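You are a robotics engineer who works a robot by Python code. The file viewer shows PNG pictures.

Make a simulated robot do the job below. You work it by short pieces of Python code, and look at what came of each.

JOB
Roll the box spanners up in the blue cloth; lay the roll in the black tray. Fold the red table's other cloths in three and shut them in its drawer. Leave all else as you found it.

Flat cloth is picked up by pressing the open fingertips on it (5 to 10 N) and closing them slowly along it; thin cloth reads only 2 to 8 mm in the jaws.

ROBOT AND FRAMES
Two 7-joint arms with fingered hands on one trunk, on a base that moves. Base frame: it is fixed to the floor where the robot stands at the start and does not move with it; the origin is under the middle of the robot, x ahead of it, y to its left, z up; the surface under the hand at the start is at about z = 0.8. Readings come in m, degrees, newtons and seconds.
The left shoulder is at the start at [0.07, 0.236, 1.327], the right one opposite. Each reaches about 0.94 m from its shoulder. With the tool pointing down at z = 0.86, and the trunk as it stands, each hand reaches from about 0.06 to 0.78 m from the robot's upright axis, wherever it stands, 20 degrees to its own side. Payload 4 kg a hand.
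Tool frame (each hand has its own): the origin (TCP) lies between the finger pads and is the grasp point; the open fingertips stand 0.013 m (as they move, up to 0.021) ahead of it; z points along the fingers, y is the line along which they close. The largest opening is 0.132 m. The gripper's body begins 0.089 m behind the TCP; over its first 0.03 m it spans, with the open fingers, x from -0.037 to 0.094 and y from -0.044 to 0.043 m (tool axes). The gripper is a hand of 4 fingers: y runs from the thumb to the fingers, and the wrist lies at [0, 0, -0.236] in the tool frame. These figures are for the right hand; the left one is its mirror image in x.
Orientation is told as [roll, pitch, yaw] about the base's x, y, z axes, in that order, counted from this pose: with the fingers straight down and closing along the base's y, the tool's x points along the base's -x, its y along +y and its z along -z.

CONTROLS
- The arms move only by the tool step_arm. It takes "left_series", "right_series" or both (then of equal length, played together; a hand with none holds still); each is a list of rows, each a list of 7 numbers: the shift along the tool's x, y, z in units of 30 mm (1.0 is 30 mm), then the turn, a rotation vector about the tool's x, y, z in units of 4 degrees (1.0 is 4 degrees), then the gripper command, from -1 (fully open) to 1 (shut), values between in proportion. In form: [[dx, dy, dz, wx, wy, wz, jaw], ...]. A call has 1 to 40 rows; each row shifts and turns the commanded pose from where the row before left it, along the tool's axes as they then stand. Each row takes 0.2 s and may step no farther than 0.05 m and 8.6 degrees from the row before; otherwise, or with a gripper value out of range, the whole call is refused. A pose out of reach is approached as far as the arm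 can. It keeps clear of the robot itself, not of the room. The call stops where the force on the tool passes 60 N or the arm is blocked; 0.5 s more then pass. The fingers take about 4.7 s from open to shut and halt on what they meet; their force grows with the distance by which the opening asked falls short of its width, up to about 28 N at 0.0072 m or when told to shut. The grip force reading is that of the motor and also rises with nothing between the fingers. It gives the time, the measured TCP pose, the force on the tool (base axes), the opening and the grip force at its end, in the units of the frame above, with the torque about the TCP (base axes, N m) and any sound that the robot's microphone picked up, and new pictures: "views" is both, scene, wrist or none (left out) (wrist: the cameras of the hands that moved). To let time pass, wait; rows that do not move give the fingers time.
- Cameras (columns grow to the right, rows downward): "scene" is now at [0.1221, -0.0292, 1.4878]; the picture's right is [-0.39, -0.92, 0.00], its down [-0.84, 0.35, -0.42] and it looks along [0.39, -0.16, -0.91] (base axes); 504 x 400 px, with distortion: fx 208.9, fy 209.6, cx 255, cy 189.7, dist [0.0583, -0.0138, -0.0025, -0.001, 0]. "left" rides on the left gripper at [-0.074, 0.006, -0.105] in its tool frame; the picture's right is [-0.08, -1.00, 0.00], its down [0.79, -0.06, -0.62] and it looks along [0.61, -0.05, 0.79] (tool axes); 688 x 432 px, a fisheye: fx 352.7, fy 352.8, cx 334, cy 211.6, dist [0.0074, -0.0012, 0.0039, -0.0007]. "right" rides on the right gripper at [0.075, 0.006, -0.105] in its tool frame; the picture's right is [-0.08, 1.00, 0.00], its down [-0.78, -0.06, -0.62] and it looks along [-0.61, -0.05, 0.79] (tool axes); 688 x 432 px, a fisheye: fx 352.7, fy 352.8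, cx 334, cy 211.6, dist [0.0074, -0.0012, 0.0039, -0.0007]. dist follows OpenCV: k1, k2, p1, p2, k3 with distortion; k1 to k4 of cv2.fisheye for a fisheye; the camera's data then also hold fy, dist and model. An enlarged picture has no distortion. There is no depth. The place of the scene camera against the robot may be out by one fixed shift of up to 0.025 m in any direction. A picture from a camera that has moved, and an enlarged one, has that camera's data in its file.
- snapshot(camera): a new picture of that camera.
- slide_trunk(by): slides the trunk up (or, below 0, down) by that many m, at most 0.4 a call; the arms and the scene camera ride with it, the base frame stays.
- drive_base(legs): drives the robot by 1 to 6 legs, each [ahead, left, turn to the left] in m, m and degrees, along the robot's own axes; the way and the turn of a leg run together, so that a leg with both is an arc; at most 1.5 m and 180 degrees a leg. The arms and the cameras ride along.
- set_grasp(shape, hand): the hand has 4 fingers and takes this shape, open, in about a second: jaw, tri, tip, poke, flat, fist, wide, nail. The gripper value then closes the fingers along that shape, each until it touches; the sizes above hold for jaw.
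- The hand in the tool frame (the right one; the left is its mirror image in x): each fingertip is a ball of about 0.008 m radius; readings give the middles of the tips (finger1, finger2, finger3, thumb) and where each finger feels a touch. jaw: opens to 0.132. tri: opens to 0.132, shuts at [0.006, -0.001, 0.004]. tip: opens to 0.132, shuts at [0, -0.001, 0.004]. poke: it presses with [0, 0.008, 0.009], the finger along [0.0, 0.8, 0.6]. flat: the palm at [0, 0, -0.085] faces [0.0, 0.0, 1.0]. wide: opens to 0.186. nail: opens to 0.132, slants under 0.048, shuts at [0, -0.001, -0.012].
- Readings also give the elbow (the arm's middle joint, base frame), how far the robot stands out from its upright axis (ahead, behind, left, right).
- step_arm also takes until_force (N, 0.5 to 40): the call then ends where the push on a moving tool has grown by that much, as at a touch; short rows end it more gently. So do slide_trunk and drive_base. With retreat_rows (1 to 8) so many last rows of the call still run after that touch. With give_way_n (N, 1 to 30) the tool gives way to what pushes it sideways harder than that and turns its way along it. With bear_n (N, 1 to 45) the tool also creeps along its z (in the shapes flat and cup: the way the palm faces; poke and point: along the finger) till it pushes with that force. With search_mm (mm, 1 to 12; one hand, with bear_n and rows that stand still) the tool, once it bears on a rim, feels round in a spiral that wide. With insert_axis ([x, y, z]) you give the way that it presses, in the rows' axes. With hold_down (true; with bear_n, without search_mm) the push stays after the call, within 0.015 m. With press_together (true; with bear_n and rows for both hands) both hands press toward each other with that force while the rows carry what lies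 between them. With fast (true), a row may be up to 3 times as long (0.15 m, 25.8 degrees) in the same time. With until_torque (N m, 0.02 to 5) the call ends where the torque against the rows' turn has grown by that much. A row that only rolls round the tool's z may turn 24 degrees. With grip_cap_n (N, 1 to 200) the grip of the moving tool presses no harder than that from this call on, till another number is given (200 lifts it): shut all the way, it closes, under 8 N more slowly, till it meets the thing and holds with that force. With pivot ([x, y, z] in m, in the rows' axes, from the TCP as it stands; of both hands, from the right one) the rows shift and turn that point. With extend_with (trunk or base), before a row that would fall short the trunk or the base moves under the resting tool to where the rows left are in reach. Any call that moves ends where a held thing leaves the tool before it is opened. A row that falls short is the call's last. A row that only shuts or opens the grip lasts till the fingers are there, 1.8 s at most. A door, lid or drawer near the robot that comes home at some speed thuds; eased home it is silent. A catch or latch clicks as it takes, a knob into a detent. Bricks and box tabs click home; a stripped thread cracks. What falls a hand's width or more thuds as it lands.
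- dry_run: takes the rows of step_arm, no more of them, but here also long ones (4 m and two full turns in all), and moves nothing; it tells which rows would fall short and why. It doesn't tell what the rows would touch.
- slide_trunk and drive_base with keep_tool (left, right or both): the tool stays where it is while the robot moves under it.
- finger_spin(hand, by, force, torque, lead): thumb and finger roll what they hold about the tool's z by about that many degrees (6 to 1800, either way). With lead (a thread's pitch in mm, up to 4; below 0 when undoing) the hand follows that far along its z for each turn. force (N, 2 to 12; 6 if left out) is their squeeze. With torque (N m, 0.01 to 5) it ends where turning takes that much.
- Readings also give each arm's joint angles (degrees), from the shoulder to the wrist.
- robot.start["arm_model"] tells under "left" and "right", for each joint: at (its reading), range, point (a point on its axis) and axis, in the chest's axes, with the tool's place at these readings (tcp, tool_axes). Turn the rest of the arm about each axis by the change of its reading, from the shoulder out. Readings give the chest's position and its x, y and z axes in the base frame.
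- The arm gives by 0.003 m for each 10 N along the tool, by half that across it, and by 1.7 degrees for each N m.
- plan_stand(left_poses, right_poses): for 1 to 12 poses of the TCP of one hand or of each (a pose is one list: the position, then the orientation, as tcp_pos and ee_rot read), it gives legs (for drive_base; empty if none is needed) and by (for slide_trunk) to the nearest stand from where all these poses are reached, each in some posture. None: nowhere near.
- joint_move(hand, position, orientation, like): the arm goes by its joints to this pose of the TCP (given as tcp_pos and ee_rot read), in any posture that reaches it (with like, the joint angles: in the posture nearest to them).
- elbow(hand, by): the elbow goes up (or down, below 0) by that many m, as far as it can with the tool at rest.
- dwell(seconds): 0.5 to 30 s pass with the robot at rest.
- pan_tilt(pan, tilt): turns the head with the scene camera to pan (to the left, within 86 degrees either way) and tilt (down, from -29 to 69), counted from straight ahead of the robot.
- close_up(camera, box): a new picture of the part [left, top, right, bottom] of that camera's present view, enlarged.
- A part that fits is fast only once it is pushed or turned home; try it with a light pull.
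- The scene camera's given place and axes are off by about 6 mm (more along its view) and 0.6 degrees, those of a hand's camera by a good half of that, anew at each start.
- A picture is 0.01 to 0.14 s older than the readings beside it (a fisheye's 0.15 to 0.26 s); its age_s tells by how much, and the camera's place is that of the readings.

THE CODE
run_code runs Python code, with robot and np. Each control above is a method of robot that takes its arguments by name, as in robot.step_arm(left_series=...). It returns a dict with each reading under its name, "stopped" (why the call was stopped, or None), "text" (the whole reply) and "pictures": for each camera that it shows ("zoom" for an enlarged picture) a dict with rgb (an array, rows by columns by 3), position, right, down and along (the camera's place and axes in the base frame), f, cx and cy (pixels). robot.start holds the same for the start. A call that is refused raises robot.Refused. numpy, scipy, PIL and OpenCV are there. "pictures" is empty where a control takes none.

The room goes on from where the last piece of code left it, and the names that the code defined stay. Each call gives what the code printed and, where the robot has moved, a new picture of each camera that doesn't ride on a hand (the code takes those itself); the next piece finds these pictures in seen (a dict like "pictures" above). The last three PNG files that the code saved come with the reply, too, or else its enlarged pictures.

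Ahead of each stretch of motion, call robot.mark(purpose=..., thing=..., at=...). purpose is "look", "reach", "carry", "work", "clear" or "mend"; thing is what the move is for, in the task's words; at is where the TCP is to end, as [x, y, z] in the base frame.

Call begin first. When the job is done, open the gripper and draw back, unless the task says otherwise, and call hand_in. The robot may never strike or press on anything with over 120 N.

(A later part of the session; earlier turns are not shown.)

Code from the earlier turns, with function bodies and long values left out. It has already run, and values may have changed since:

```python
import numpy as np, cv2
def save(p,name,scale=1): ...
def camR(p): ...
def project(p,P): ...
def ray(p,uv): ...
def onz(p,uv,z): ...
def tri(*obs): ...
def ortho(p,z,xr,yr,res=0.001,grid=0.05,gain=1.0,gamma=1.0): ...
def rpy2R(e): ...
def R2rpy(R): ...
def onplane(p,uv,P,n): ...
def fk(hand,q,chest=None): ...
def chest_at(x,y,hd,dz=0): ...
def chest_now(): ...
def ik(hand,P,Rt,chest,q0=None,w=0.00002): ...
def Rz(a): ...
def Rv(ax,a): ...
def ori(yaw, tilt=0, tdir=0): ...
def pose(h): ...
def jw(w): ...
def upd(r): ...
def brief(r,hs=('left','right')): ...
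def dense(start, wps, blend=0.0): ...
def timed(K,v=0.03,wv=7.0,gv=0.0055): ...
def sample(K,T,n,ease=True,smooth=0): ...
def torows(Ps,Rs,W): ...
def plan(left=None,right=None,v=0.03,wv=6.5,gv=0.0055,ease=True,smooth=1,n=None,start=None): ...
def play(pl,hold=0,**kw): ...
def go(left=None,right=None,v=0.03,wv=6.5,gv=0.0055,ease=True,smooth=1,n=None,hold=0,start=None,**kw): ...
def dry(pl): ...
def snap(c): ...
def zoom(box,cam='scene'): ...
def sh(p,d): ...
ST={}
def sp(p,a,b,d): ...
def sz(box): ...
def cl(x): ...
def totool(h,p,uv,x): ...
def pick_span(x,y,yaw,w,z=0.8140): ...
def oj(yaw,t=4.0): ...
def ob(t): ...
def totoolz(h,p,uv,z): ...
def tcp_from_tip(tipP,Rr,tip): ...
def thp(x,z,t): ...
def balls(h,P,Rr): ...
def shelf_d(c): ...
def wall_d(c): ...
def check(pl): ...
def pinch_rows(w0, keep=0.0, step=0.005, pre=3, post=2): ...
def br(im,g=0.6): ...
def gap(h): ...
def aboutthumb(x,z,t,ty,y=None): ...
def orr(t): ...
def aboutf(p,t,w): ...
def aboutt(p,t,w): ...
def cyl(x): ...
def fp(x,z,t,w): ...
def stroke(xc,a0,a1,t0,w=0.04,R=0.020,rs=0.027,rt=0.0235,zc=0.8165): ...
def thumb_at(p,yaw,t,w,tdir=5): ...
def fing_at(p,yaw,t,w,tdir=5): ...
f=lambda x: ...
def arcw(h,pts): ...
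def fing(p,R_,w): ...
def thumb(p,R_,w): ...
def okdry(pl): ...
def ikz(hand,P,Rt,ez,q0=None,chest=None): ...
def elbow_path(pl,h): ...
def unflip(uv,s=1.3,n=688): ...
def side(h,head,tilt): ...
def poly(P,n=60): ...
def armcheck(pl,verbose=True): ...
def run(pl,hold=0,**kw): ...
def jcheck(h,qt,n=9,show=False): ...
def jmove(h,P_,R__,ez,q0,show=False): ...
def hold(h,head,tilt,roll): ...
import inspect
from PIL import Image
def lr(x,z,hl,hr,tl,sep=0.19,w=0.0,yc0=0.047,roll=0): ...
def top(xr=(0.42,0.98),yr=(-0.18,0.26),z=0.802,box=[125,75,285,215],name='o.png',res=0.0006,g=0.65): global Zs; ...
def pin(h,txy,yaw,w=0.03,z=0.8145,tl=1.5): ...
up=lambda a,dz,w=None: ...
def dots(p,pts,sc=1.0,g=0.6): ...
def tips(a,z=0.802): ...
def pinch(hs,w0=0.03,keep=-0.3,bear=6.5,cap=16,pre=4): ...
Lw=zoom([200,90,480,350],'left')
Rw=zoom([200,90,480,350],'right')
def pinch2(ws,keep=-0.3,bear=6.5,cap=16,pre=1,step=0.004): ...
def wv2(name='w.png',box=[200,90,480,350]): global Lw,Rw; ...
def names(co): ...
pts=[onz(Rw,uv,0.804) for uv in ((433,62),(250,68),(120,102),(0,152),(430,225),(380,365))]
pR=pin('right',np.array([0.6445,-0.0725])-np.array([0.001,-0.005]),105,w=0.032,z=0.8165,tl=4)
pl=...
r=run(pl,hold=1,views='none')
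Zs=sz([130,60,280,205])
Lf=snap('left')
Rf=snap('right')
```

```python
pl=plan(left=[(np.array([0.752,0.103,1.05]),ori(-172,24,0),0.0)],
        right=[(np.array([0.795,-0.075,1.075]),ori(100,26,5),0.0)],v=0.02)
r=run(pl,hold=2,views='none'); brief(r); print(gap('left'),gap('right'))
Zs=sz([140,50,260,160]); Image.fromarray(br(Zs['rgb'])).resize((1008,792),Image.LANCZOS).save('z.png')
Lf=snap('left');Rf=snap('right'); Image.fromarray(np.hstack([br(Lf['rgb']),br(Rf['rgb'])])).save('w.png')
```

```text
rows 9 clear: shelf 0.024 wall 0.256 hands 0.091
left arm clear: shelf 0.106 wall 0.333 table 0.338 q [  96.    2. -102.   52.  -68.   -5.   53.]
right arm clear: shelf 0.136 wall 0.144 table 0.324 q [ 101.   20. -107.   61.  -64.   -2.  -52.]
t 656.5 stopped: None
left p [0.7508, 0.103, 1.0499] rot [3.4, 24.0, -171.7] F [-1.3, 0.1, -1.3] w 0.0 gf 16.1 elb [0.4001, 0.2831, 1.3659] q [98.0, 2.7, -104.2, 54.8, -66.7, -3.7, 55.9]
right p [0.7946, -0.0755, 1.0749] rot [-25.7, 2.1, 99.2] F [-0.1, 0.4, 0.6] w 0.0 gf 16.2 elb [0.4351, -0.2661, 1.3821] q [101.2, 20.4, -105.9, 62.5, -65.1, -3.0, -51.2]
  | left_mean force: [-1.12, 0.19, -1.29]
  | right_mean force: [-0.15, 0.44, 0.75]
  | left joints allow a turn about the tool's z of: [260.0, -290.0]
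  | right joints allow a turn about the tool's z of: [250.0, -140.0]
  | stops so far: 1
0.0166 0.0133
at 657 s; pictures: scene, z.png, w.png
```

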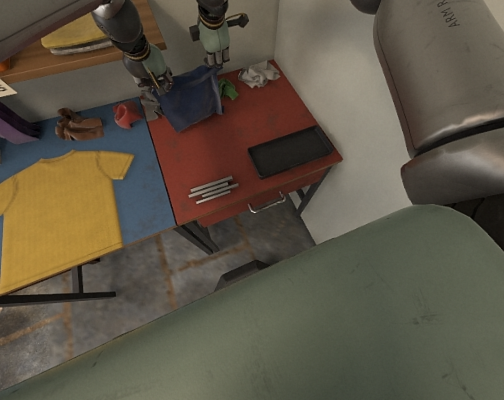

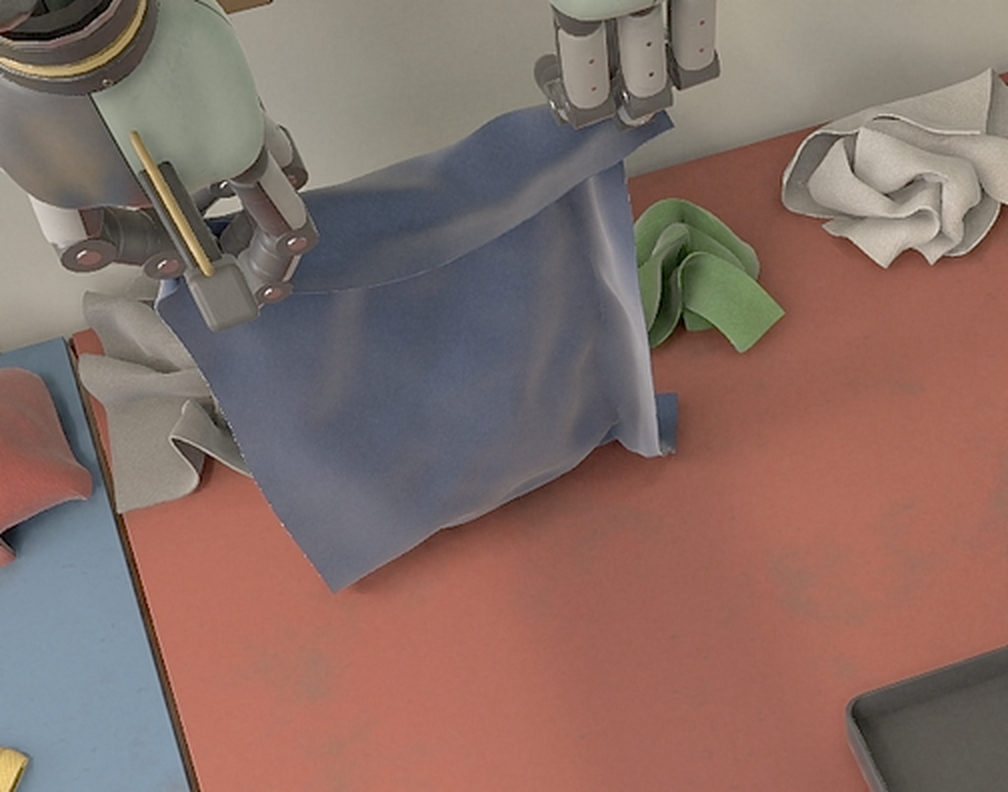

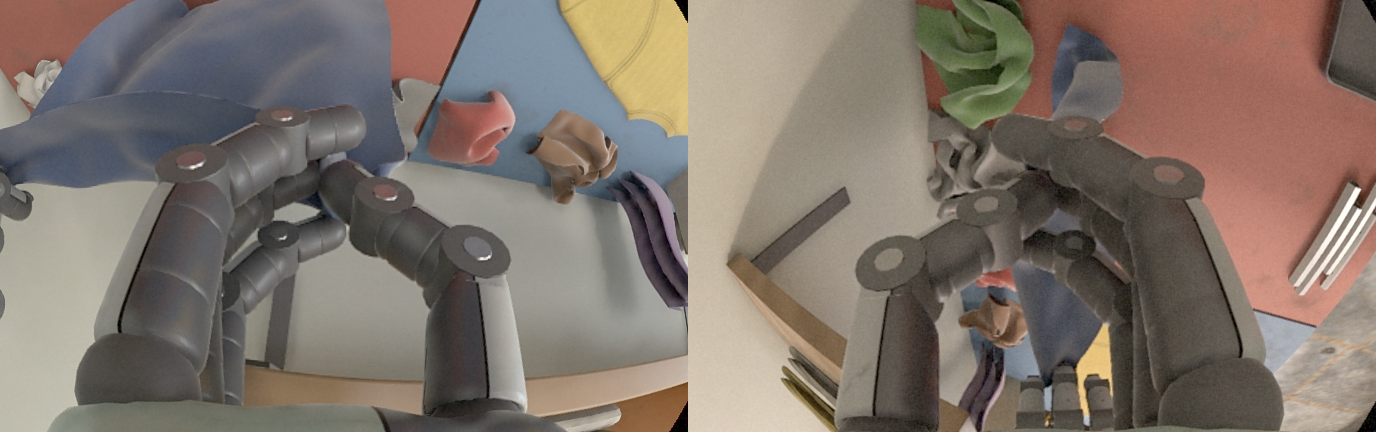

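```python
robot.mark(purpose='carry',thing='blue cloth',at=[0.565,0.03,0.84])
pl=plan(left=[(np.array([0.69,0.118,1.0]),ori(-175,15,0),0.0),(np.array([0.612,0.122,0.91]),ori(-176,6,0),0.0),(np.array([0.556,0.122,0.838]),ori(-177,0,0),0.0)],
        right=[(np.array([0.722,-0.063,1.0]),ori(96,15,3),0.0),(np.array([0.638,-0.061,0.91]),ori(94,6,3),0.0),(np.array([0.578,-0.063,0.84]),ori(93,0,0),0.0)],v=0.018)
r=run(pl,hold=1,views='none'); brief(r); print(gap('left'),gap('right'))
o=top(); wv2()
```

```text
rows 20 clear: shelf 0.025 wall 0.256 hands 0.092
left arm clear: shelf 0.107 wall 0.335 table 0.179 q [  81.   10. -108.   71.  -68.   -3.   60.]
right arm clear: shelf 0.139 wall 0.129 table 0.181 q [  81.   23. -107.   78.  -68.   -4.  -32.]
t 661.2 stopped: None
left p [0.5564, 0.1209, 0.8376] rot [0.4, 0.1, -176.5] F [0.3, 0.8, -0.9] w 0.0 gf 15.6 elb [0.3881, 0.332, 1.2528] q [79.2, 10.8, -105.5, 71.3, -69.6, -4.6, 59.3]
right p [0.578, -0.0637, 0.8402] rot [-0.1, 0.0, 93.2] F [0.2, 0.0, 0.9] w 0.0 gf 16.2 elb [0.432, -0.2821, 1.2679] q [81.7, 22.9, -108.6, 78.7, -66.9, -3.6, -31.6]
  | left joints allow a turn about the tool's z of: [250.0, -120.0]
  | right joints allow a turn about the tool's z of: [210.0, -160.0]
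  | stops so far: 1
0.0166 0.0133
at 661 s; pictures: scene, o.png, w.png
```

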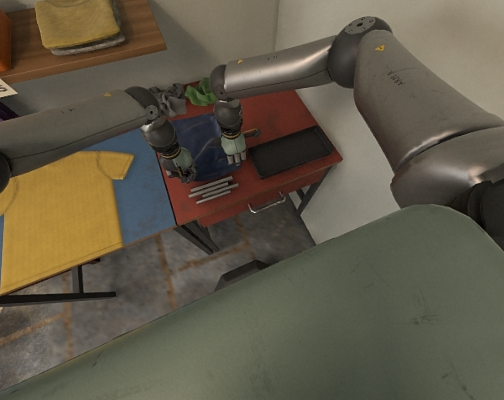

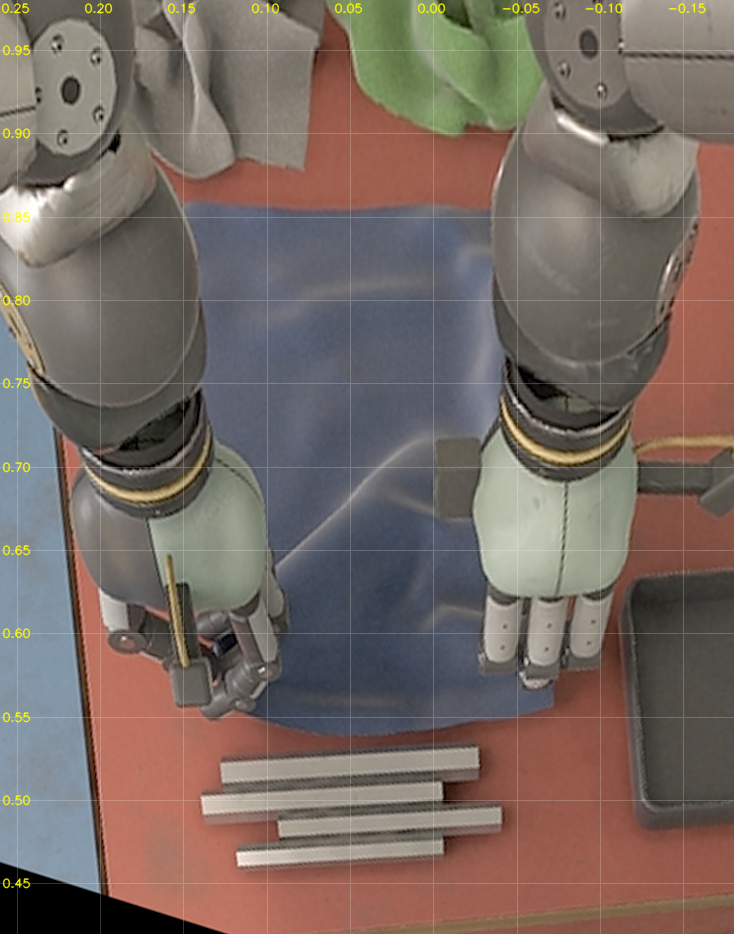

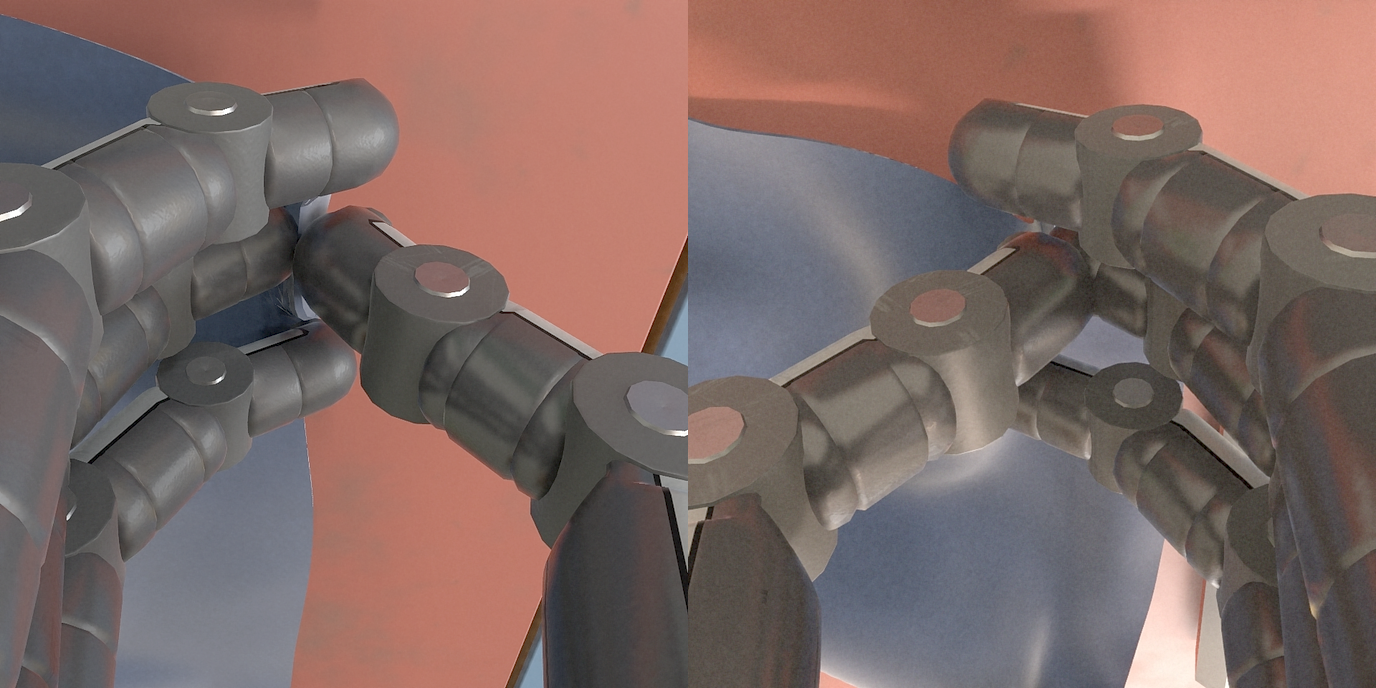

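```python
print([f(onz(Lw,uv,0.803)) for uv in ((305,420),(312,500),(295,686))],[f(onz(Rw,uv,0.803)) for uv in ((0,120),(150,143),(260,178))])
Lf=snap('left');Rf=snap('right'); Image.fromarray(np.vstack([np.array(Image.fromarray(br(p_['rgb'])).resize((1032,648),Image.LANCZOS)) for p_ in (Lf,Rf)])).save('w.png')
```

```text
[[0.6232, 0.1231, 0.803], [0.6542, 0.1288, 0.803], [0.759, 0.1356, 0.803]] [[0.6412, -0.0787, 0.803], [0.6129, -0.0732, 0.803], [0.5918, -0.065, 0.803]]
at 661 s; pictures: w.png
```

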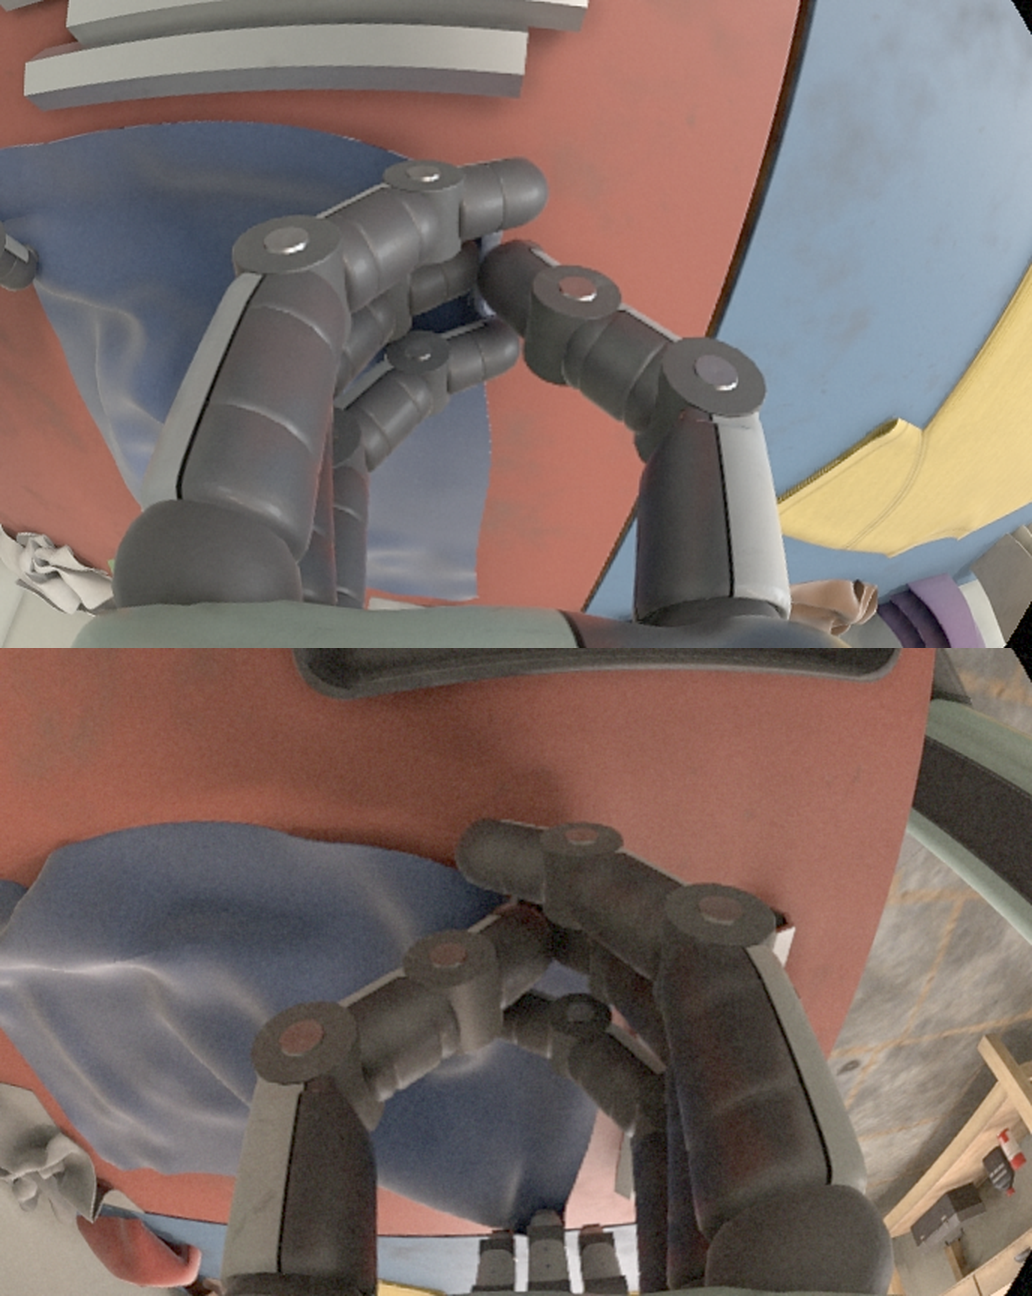

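```python
robot.mark(purpose='work',thing='blue cloth',at=[0.556,0.15,0.835])
pl=plan(left=[(np.array([0.553,0.155,0.835]),ori(-177,0,0),0.0)],right=[(np.array([0.573,-0.070,0.837]),ori(93,0,0),0.0)],v=0.005)
r=run(pl,hold=0,views='none',until_force=2.0); brief(r); print(gap('left'),gap('right'))
Lf=snap('left');Rf=snap('right'); Image.fromarray(np.vstack([np.array(Image.fromarray(br(p_['rgb'])).resize((1032,648),Image.LANCZOS)) for p_ in (Lf,Rf)])).save('w.png'); o=top()
```

```text
rows 9 clear: shelf 0.196 wall 0.288 hands 0.093
left arm clear: shelf 0.167 wall 0.422 table 0.176 q [  79.   15. -106.   73.  -69.   -5.   57.]
right arm clear: shelf 0.185 wall 0.123 table 0.178 q [  81.   24. -109.   79.  -67.   -4.  -32.]
t 662.9 stopped: stopped in row 8 (right hand): the held thing left the tool; the commanded pose is now the measured one
left p [0.5536, 0.1491, 0.8365] rot [0.0, 0.2, -177.0] F [0.2, 0.9, -1.0] w 0.0 gf 16.5 elb [0.383, 0.3539, 1.2539] q [79.3, 14.7, -105.7, 74.1, -69.3, -5.4, 57.7]
right p [0.5742, -0.0686, 0.8372] rot [-0.1, 0.0, 93.2] F [0.3, 0.0, 0.9] w 0.0 gf 16.2 elb [0.43, -0.287, 1.2669] q [81.4, 23.9, -108.7, 79.8, -66.6, -4.1, -31.6]
  | left joints allow a turn about the tool's z of: [250.0, -120.0]
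  | right joints allow a turn about the tool's z of: [210.0, -160.0]
  | stops so far: 1
  | stopped in row 8 (right hand): the held thing left the tool; the commanded pose is now the measured one
0.0166 0.0122
at 663 s; pictures: scene, w.png, o.png
```

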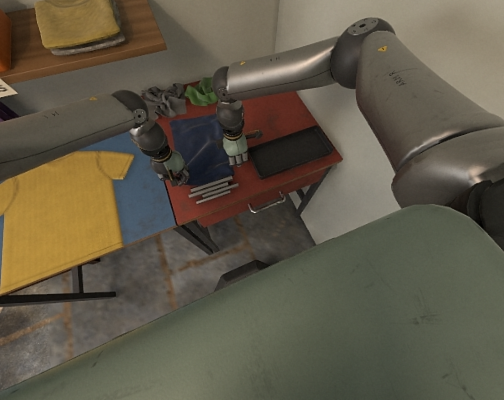

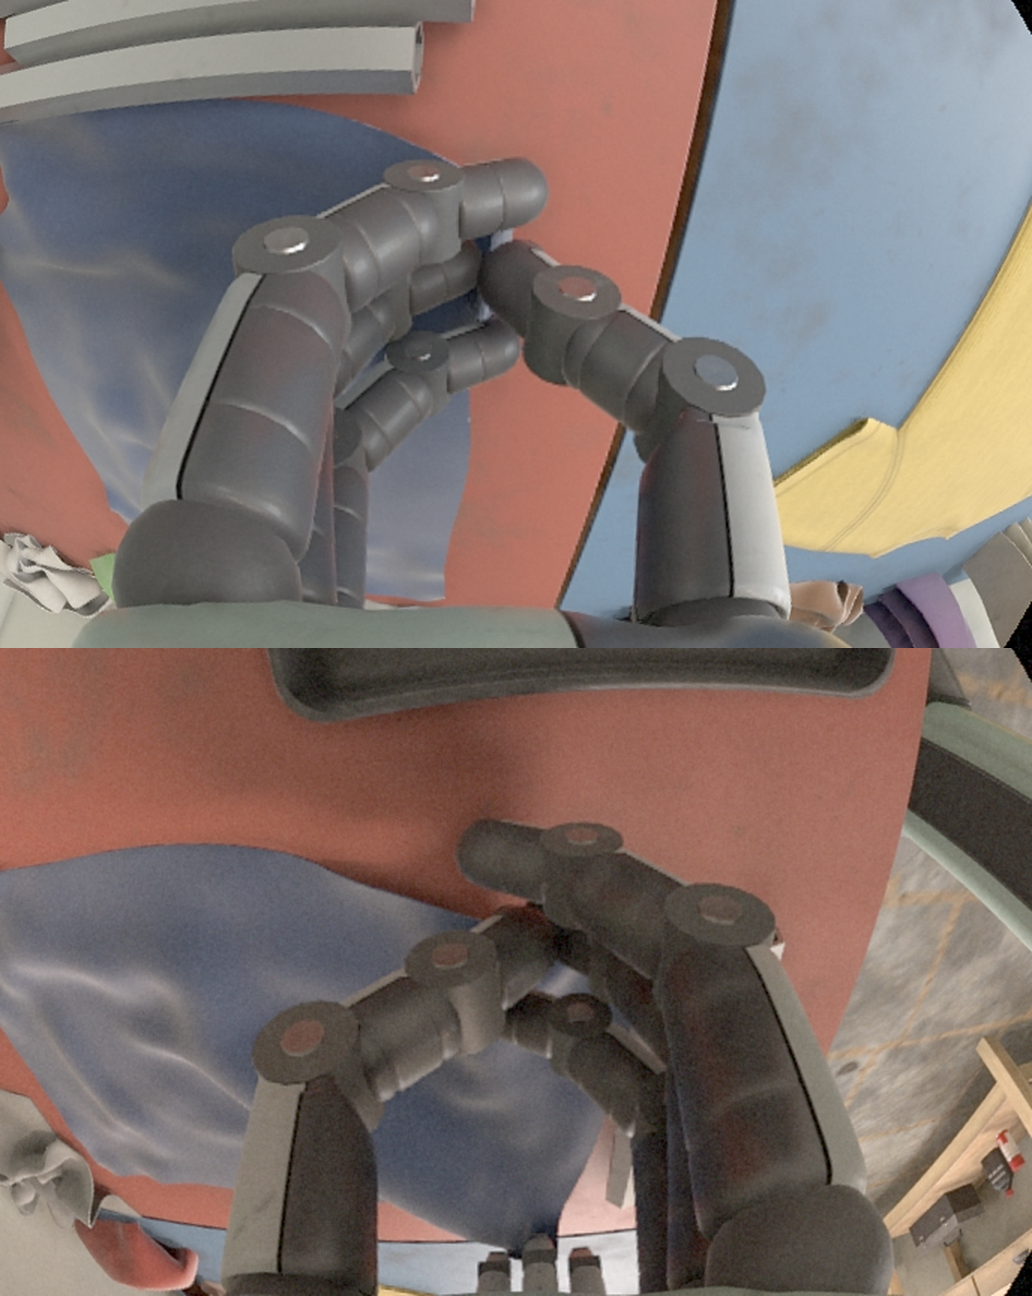

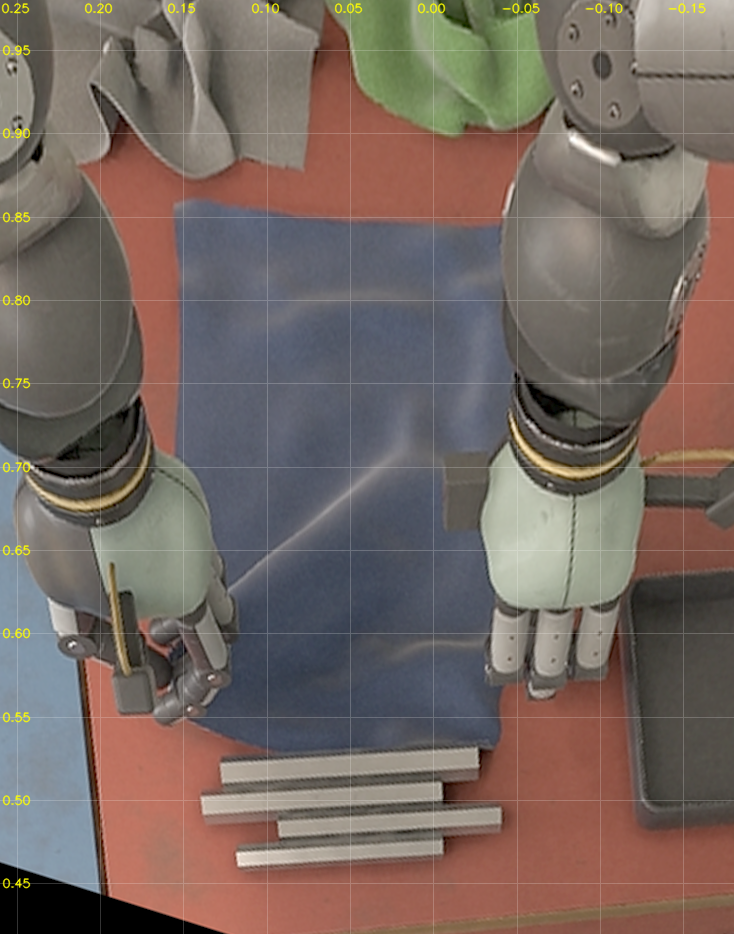

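```python
robot.mark(purpose='clear',thing='blue cloth',at=[0.56,0.17,0.89])
pA,RA=pose('right')[:2]
pl=plan(left=[(np.array([0.566,0.128,0.823]),ori(-177,0,0),0.0),(np.array([0.566,0.128,0.825]),ori(-177,0,0),0.025),(np.array([0.56,0.15,0.865]),ori(-177,0,0),0.03),(np.array([0.55,0.23,0.89]),ori(-177,0,0),0.03)],
        right=[(pA+np.array([0,0,0.01]),RA,0.0),(pA+np.array([-0.005,-0.015,0.03]),RA,0.02),(pA+np.array([-0.01,-0.04,0.045]),ori(88),0.03),(np.array([0.55,-0.14,0.89]),ori(80),0.03)],v=0.02)
r=run(pl,hold=0,views='none'); brief(r); o=top()
```

```text
rows 15 clear: shelf 0.186 wall 0.225 hands 0.109
left arm clear: shelf 0.157 wall 0.413 table 0.165 q [  85.   27. -104.   83.  -73.   -3.   54.]
right arm clear: shelf 0.190 wall 0.048 table 0.179 q [  86.   38. -106.   94.  -72.   -5.  -19.]
t 667.0 stopped: None
left p [0.5504, 0.2292, 0.8903] rot [0.0, 0.2, -177.1] F [-0.3, 0.8, -1.3] w 0.0292 gf 0.0 elb [0.3609, 0.427, 1.2893] q [85.0, 27.3, -104.0, 84.5, -73.1, -3.3, 55.0]
right p [0.5499, -0.1404, 0.8897] rot [0.0, 0.2, 80.3] F [0.5, 0.0, 1.1] w 0.0281 gf 0.1 elb [0.404, -0.3662, 1.2931] q [85.4, 38.0, -105.0, 94.7, -72.6, -5.3, -18.6]
  | left joints allow a turn about the tool's z of: [240.0, -120.0]
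  | right joints allow a turn about the tool's z of: [190.0, -160.0]
  | stops so far: 1
at 667 s; pictures: scene, o.png
```

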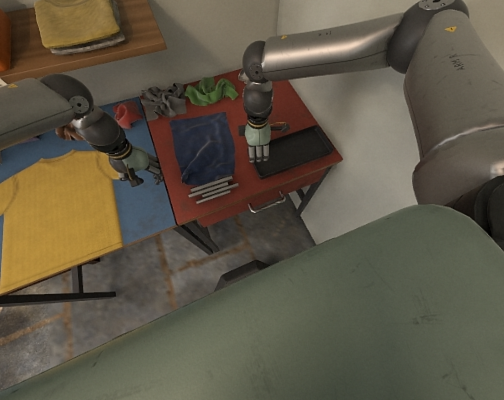

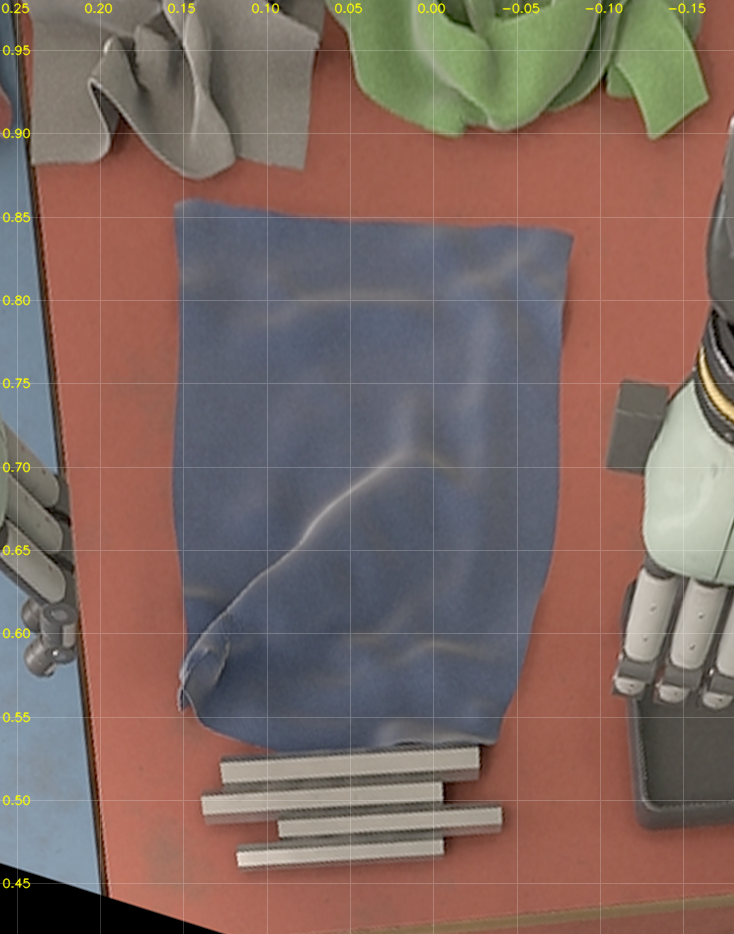

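```python
Zs=sz([170,150,245,205]); Image.fromarray(br(Zs['rgb'])).resize((1260,990),Image.LANCZOS).save('z.png')
Lf=snap('left');Rf=snap('right'); Image.fromarray(np.vstack([np.array(Image.fromarray(br(p_['rgb'])).resize((1032,648),Image.LANCZOS)) for p_ in (Lf,Rf)])).save('w.png')
```

```text
at 667 s; pictures: z.png, w.png
```

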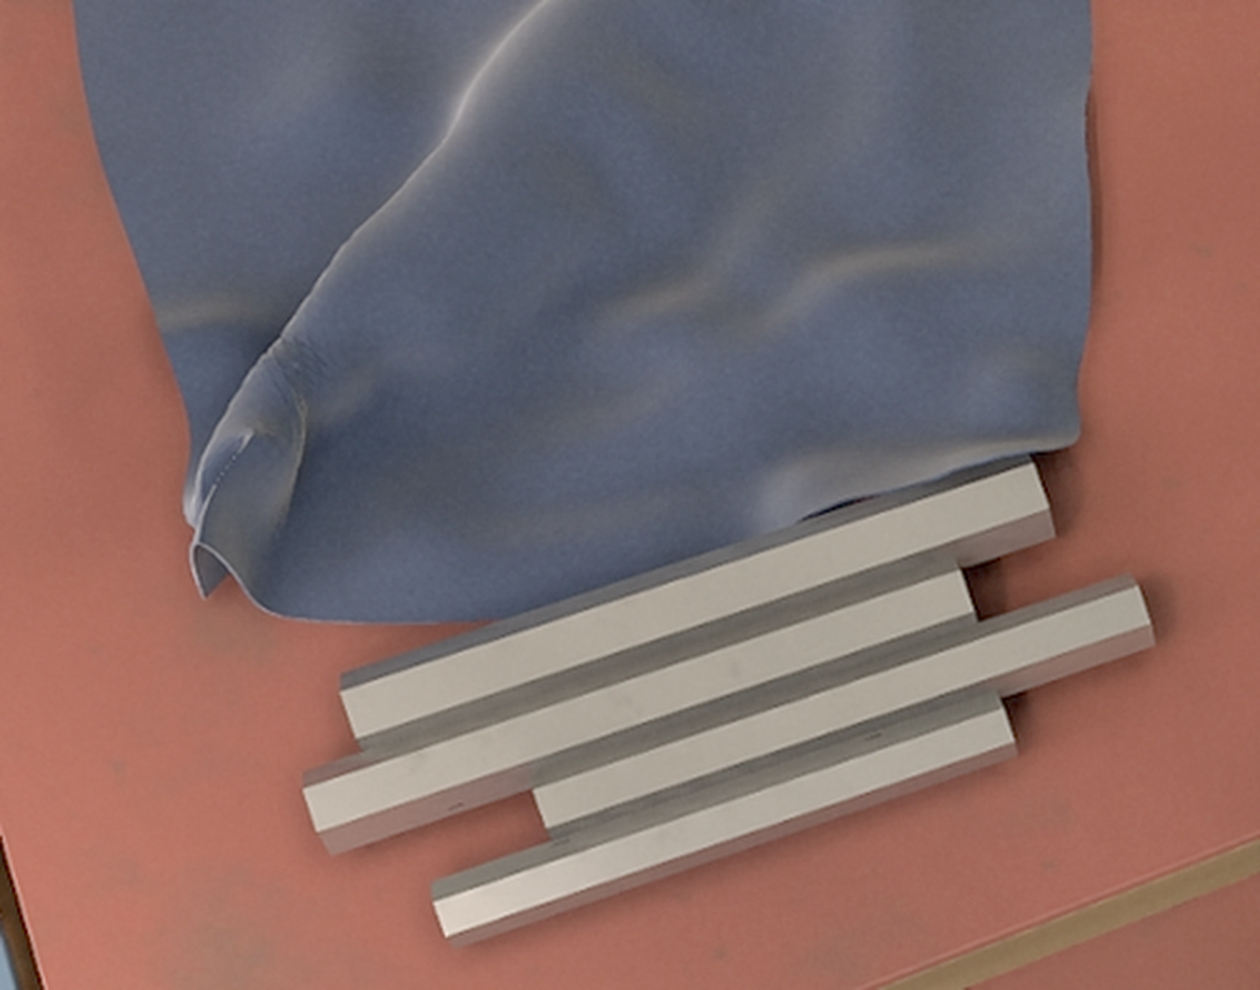

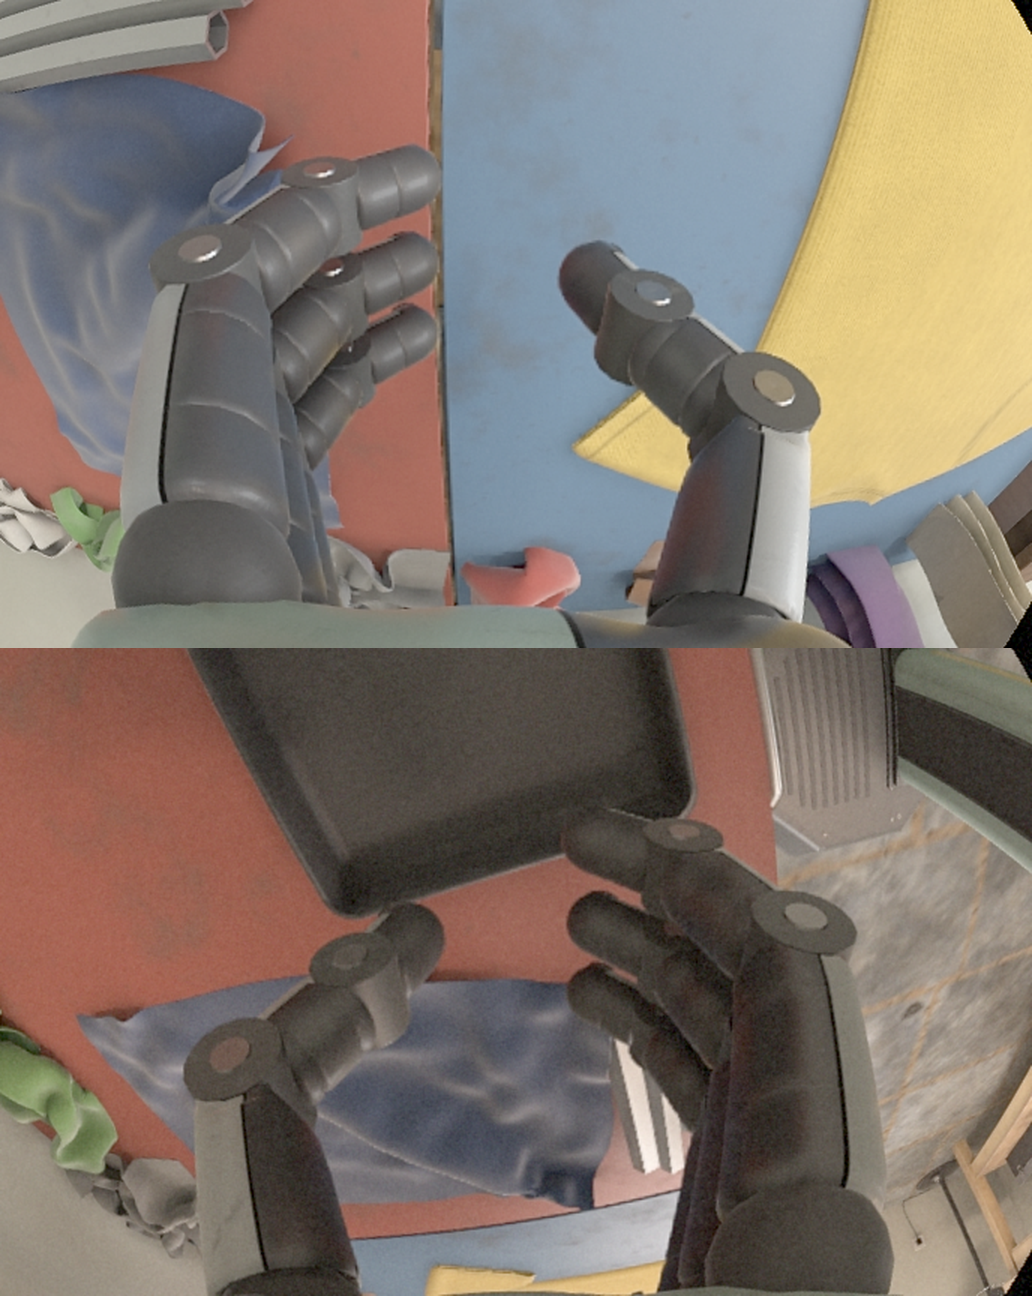

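```python
robot.mark(purpose='reach',thing='box spanner',at=[0.447,0.05,0.826])
Rs=ori(93,1.0,183)
pl=plan(right=[(np.array([0.49,-0.03,0.875]),ori(88),0.025),(np.array([0.449,0.049,0.845]),Rs,0.021)],v=0.035)
r=run(pl,hold=1,views='none'); brief(r,('right',))
Rf=snap('right'); Image.fromarray(br(Rf['rgb'])).resize((1376,864),Image.LANCZOS).save('r.png')
Rw=zoom([170,10,470,330],'right'); Image.fromarray(br(Rw['rgb'])).resize((1032,1032),Image.LANCZOS).save('z.png')
```

```text
rows 9 clear: shelf 0.269 wall 0.225 hands 0.108
right arm clear: shelf 0.247 wall 0.047 table 0.186 q [  78.   12. -106.   93.  -73.  -11.   -7.]
t 669.8 stopped: None
right p [0.4506, 0.0499, 0.8461] rot [0.9, -0.3, 92.6] F [0.4, 0.1, 0.7] w 0.0209 gf 0.1 elb [0.4361, -0.2201, 1.2481] q [78.3, 12.8, -105.2, 94.1, -72.8, -12.0, -6.6]
  | right joints allow a turn about the tool's z of: [180.0, -180.0]
  | stops so far: 1
at 670 s; pictures: scene, r.png, z.png
```

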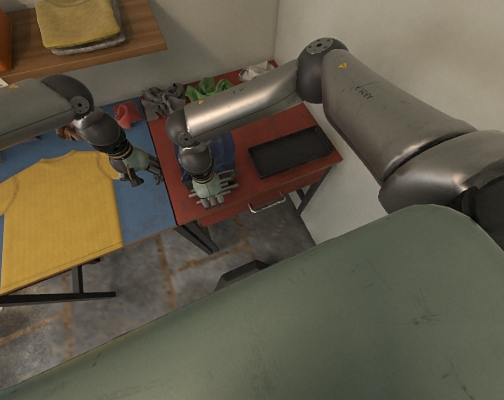

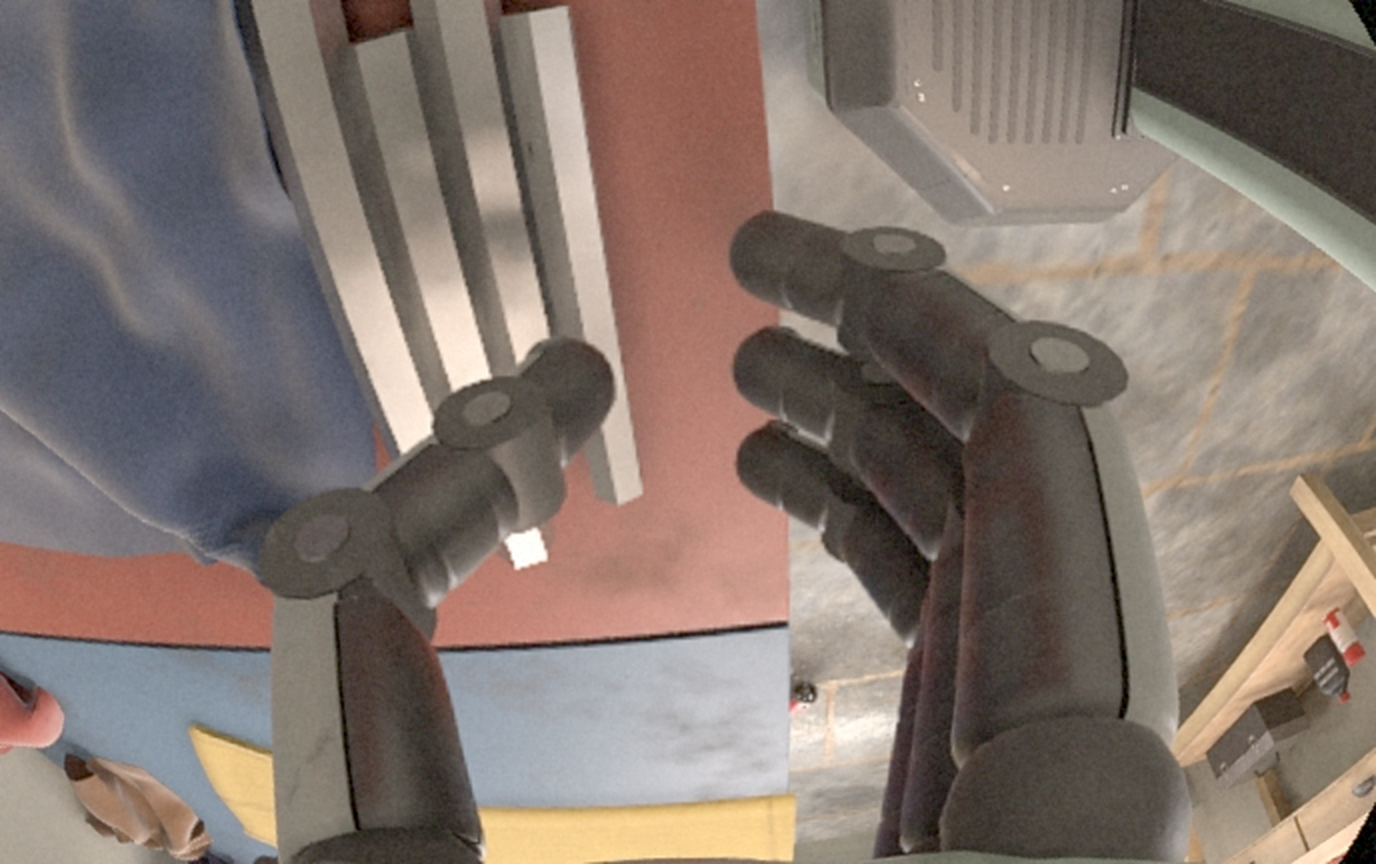

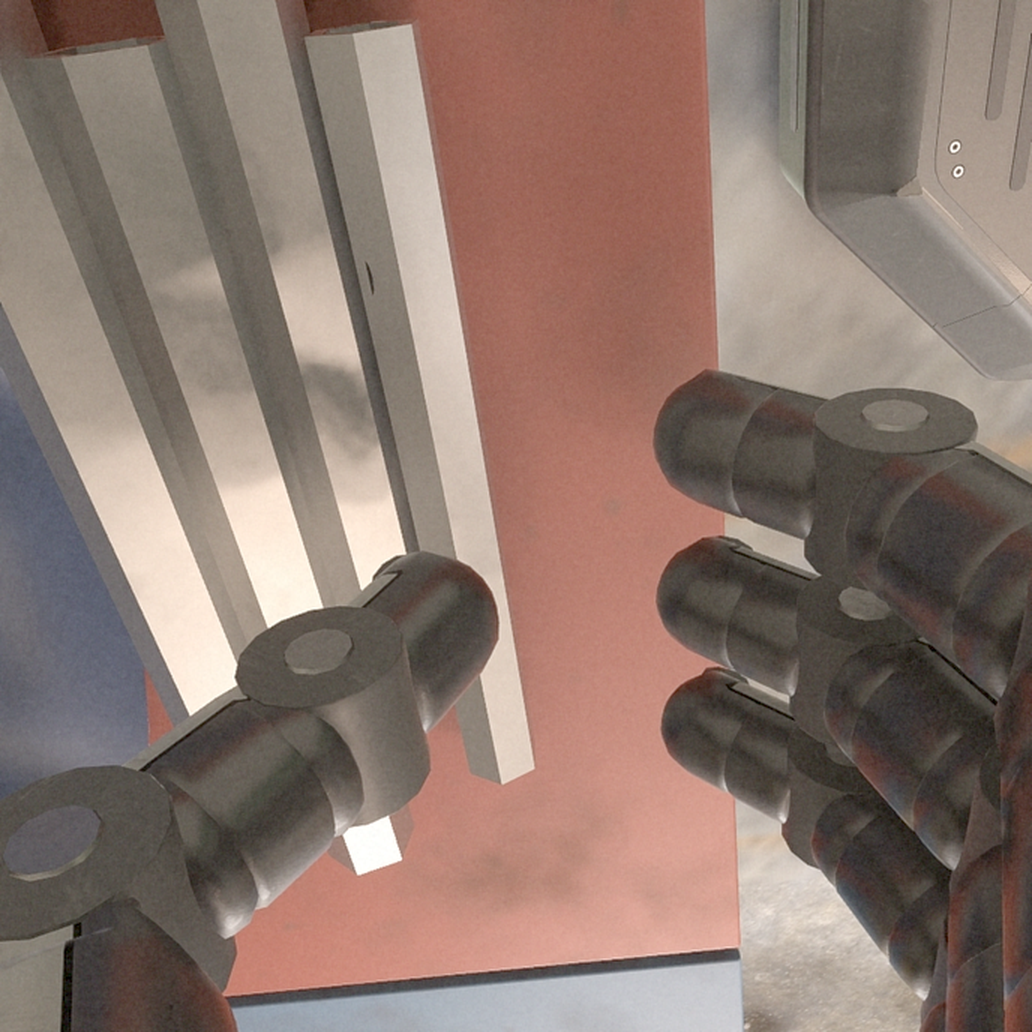

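```python
def m(p,uv,z,s): return onz(p,(uv[0]/s,uv[1]/s),z)
print('12.5',[f(m(Rw,uv,0.813,1.5)) for uv in ((354,33),(412,24),(502,784),(535,770))])
print('14.5',[f(m(Rw,uv,0.815,1.5)) for uv in ((228,0),(273,0),(352,570),(402,550))])
print('16.5',[f(m(Rw,uv,0.817,1.5)) for uv in ((63,55),(152,42),(357,874),(402,859))])
print('19',[f(m(Rf,uv,0.8195,2)) for uv in ((272,0),(313,0),(402,450),(432,425))])
print('edge',[f(m(Rw,uv,0.80,1.5)) for uv in ((706,10),(738,940))])
```

```text
12.5 [[0.4739, -0.0156, 0.813], [0.4668, -0.0162, 0.813], [0.4658, 0.1111, 0.813], [0.459, 0.1075, 0.813]]
14.5 [[0.4875, -0.0194, 0.815], [0.4823, -0.0192, 0.815], [0.4866, 0.0583, 0.815], [0.4778, 0.0548, 0.815]]
16.5 [[0.5076, -0.0149, 0.817], [0.4968, -0.0158, 0.817], [0.4981, 0.1324, 0.817], [0.4879, 0.1281, 0.817]]
19 [[0.5228, -0.0275, 0.8195], [0.514, -0.0255, 0.8195], [0.5194, 0.0832, 0.8195], [0.5092, 0.0755, 0.8195]]
edge [[0.4301, -0.0155, 0.8], [0.4109, 0.1833, 0.8]]
at 670 s; pictures: none, as the robot has not moved
```

```python
def thp2(x_,y_,z_,yaw,w): return thumb([x_,y_,z_],ori(yaw+90,1.0,yaw+180),w)
robot.mark(purpose='reach',thing='box spanner',at=[0.447,0.047,0.813])
w_=0.021
pl=plan(right=[thp2(0.4675,0.047,0.8222,3.7,w_)],v=0.012); r=run(pl,views='none'); brief(r,('right',))
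F0=np.array(ST['right_force'])
pl=plan(right=[thp2(0.4675-0.019,0.047-0.0012,0.8222,3.7,w_)],v=0.005,start=None)
rows=[[0,0,0,0,0,0,jw(w_)]]*2+[[0,0.0038/0.03,0,0,0,0,jw(w_)]]*5
r=upd(robot.step_arm(right_series=rows,bear_n=2.5,views='none')); brief(r,('right',))
Rw=zoom([170,10,470,330],'right'); Image.fromarray(br(Rw['rgb'])).resize((1032,1032),Image.LANCZOS).save('z.png')
```

```text
rows 4 clear: shelf 0.302 wall 0.415 hands 0.108
right arm clear: shelf 0.264 wall 0.190 table 0.168 q [  77.   13. -107.   92.  -71.  -13.   -9.]
t 670.9 stopped: None
right p [0.4479, 0.0457, 0.8275] rot [0.9, -0.2, 93.7] F [0.8, -0.6, 4.6] w 0.0209 gf 0.1 elb [0.4339, -0.2211, 1.237] q [76.6, 12.8, -106.5, 92.8, -71.1, -13.3, -8.9]
  | right_touch: [-, -, -, [0.0039, -0.0211, 0.015]]
  | right joints allow a turn about the tool's z of: [180.0, -180.0]
  | stops so far: 1
t 672.7 stopped: None
right p [0.4287, 0.0444, 0.8267] rot [0.9, -0.2, 93.7] F [0.6, -0.1, 1.1] w 0.022 gf 0.0 elb [0.433, -0.2241, 1.2339] q [76.0, 13.2, -106.6, 96.3, -71.6, -15.0, -6.0]
  | right joints allow a turn about the tool's z of: [180.0, -180.0]
  | stops so far: 1
at 673 s; pictures: scene, z.png
```

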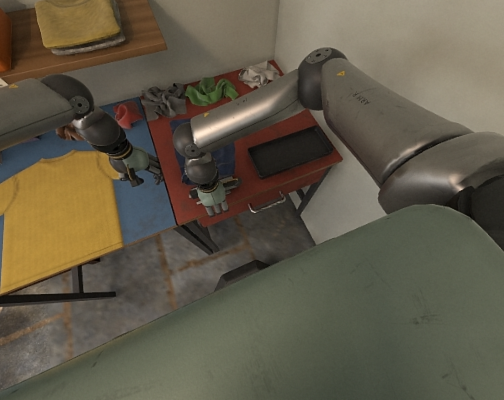

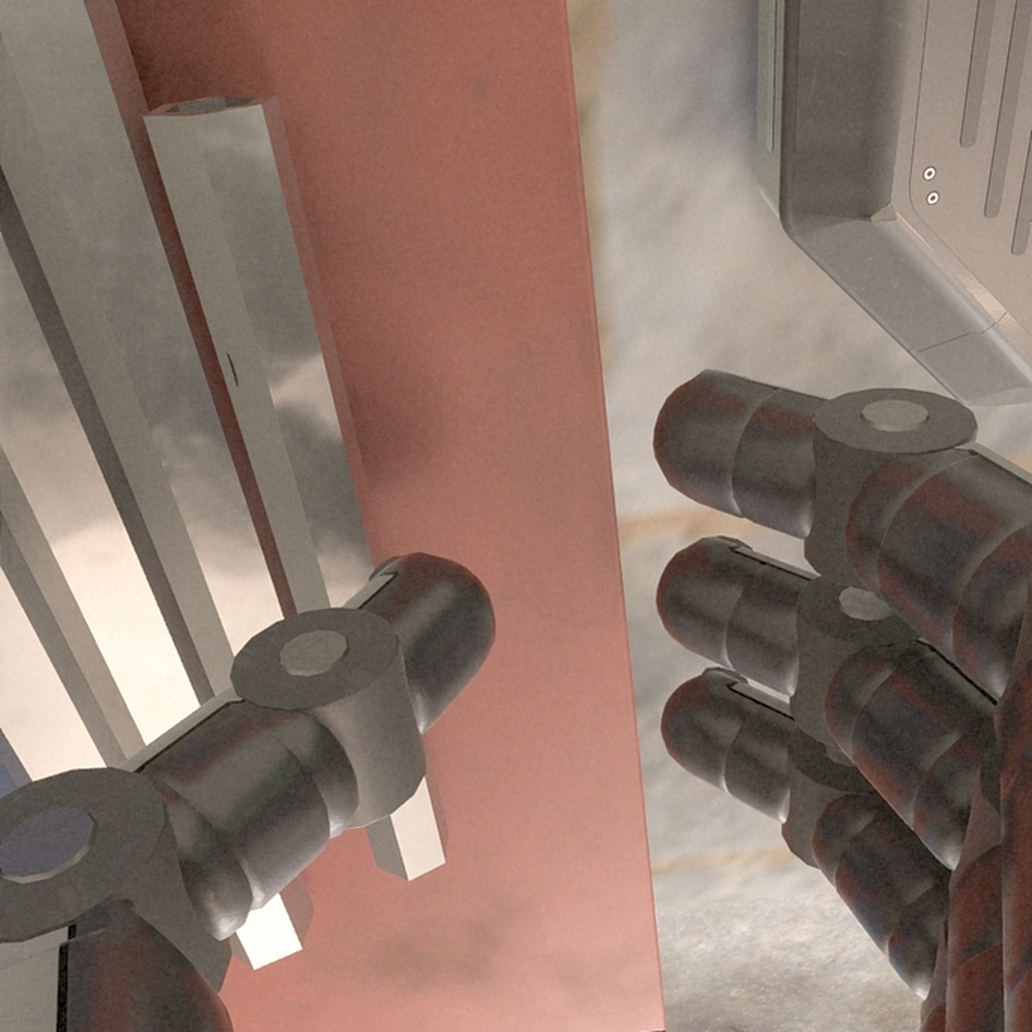

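```python
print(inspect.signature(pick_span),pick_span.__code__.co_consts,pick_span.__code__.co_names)
print('12.5',[f(m(Rw,uv,0.813,1.5)) for uv in ((203,113),(262,103),(410,880),(445,861))])
print('14.5',[f(m(Rw,uv,0.815,1.5)) for uv in ((28,0),(88,0),(215,680),(268,615))])
print('16.5',[f(m(Rw,uv,0.817,1.5)) for uv in ((253,968),(302,948))])
```

```text
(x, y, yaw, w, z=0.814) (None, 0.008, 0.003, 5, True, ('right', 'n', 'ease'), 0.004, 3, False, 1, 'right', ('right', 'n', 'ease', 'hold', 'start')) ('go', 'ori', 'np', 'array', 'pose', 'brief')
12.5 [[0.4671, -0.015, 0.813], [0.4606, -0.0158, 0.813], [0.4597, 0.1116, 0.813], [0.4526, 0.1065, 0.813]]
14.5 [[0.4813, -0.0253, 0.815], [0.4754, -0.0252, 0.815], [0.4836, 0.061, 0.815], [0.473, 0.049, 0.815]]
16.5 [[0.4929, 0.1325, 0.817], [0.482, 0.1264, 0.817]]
at 673 s; pictures: none, as the robot has not moved
```

```python
Rw=zoom([130,10,430,330],'right'); Image.fromarray(br(Rw['rgb'])).resize((1032,1032),Image.LANCZOS).save('z.png'); print(Rw.get('age_s'),Rw['position'])
```

```text
0.229 [ 0.4294 -0.0309  0.9316]
at 673 s; pictures: z.png
```

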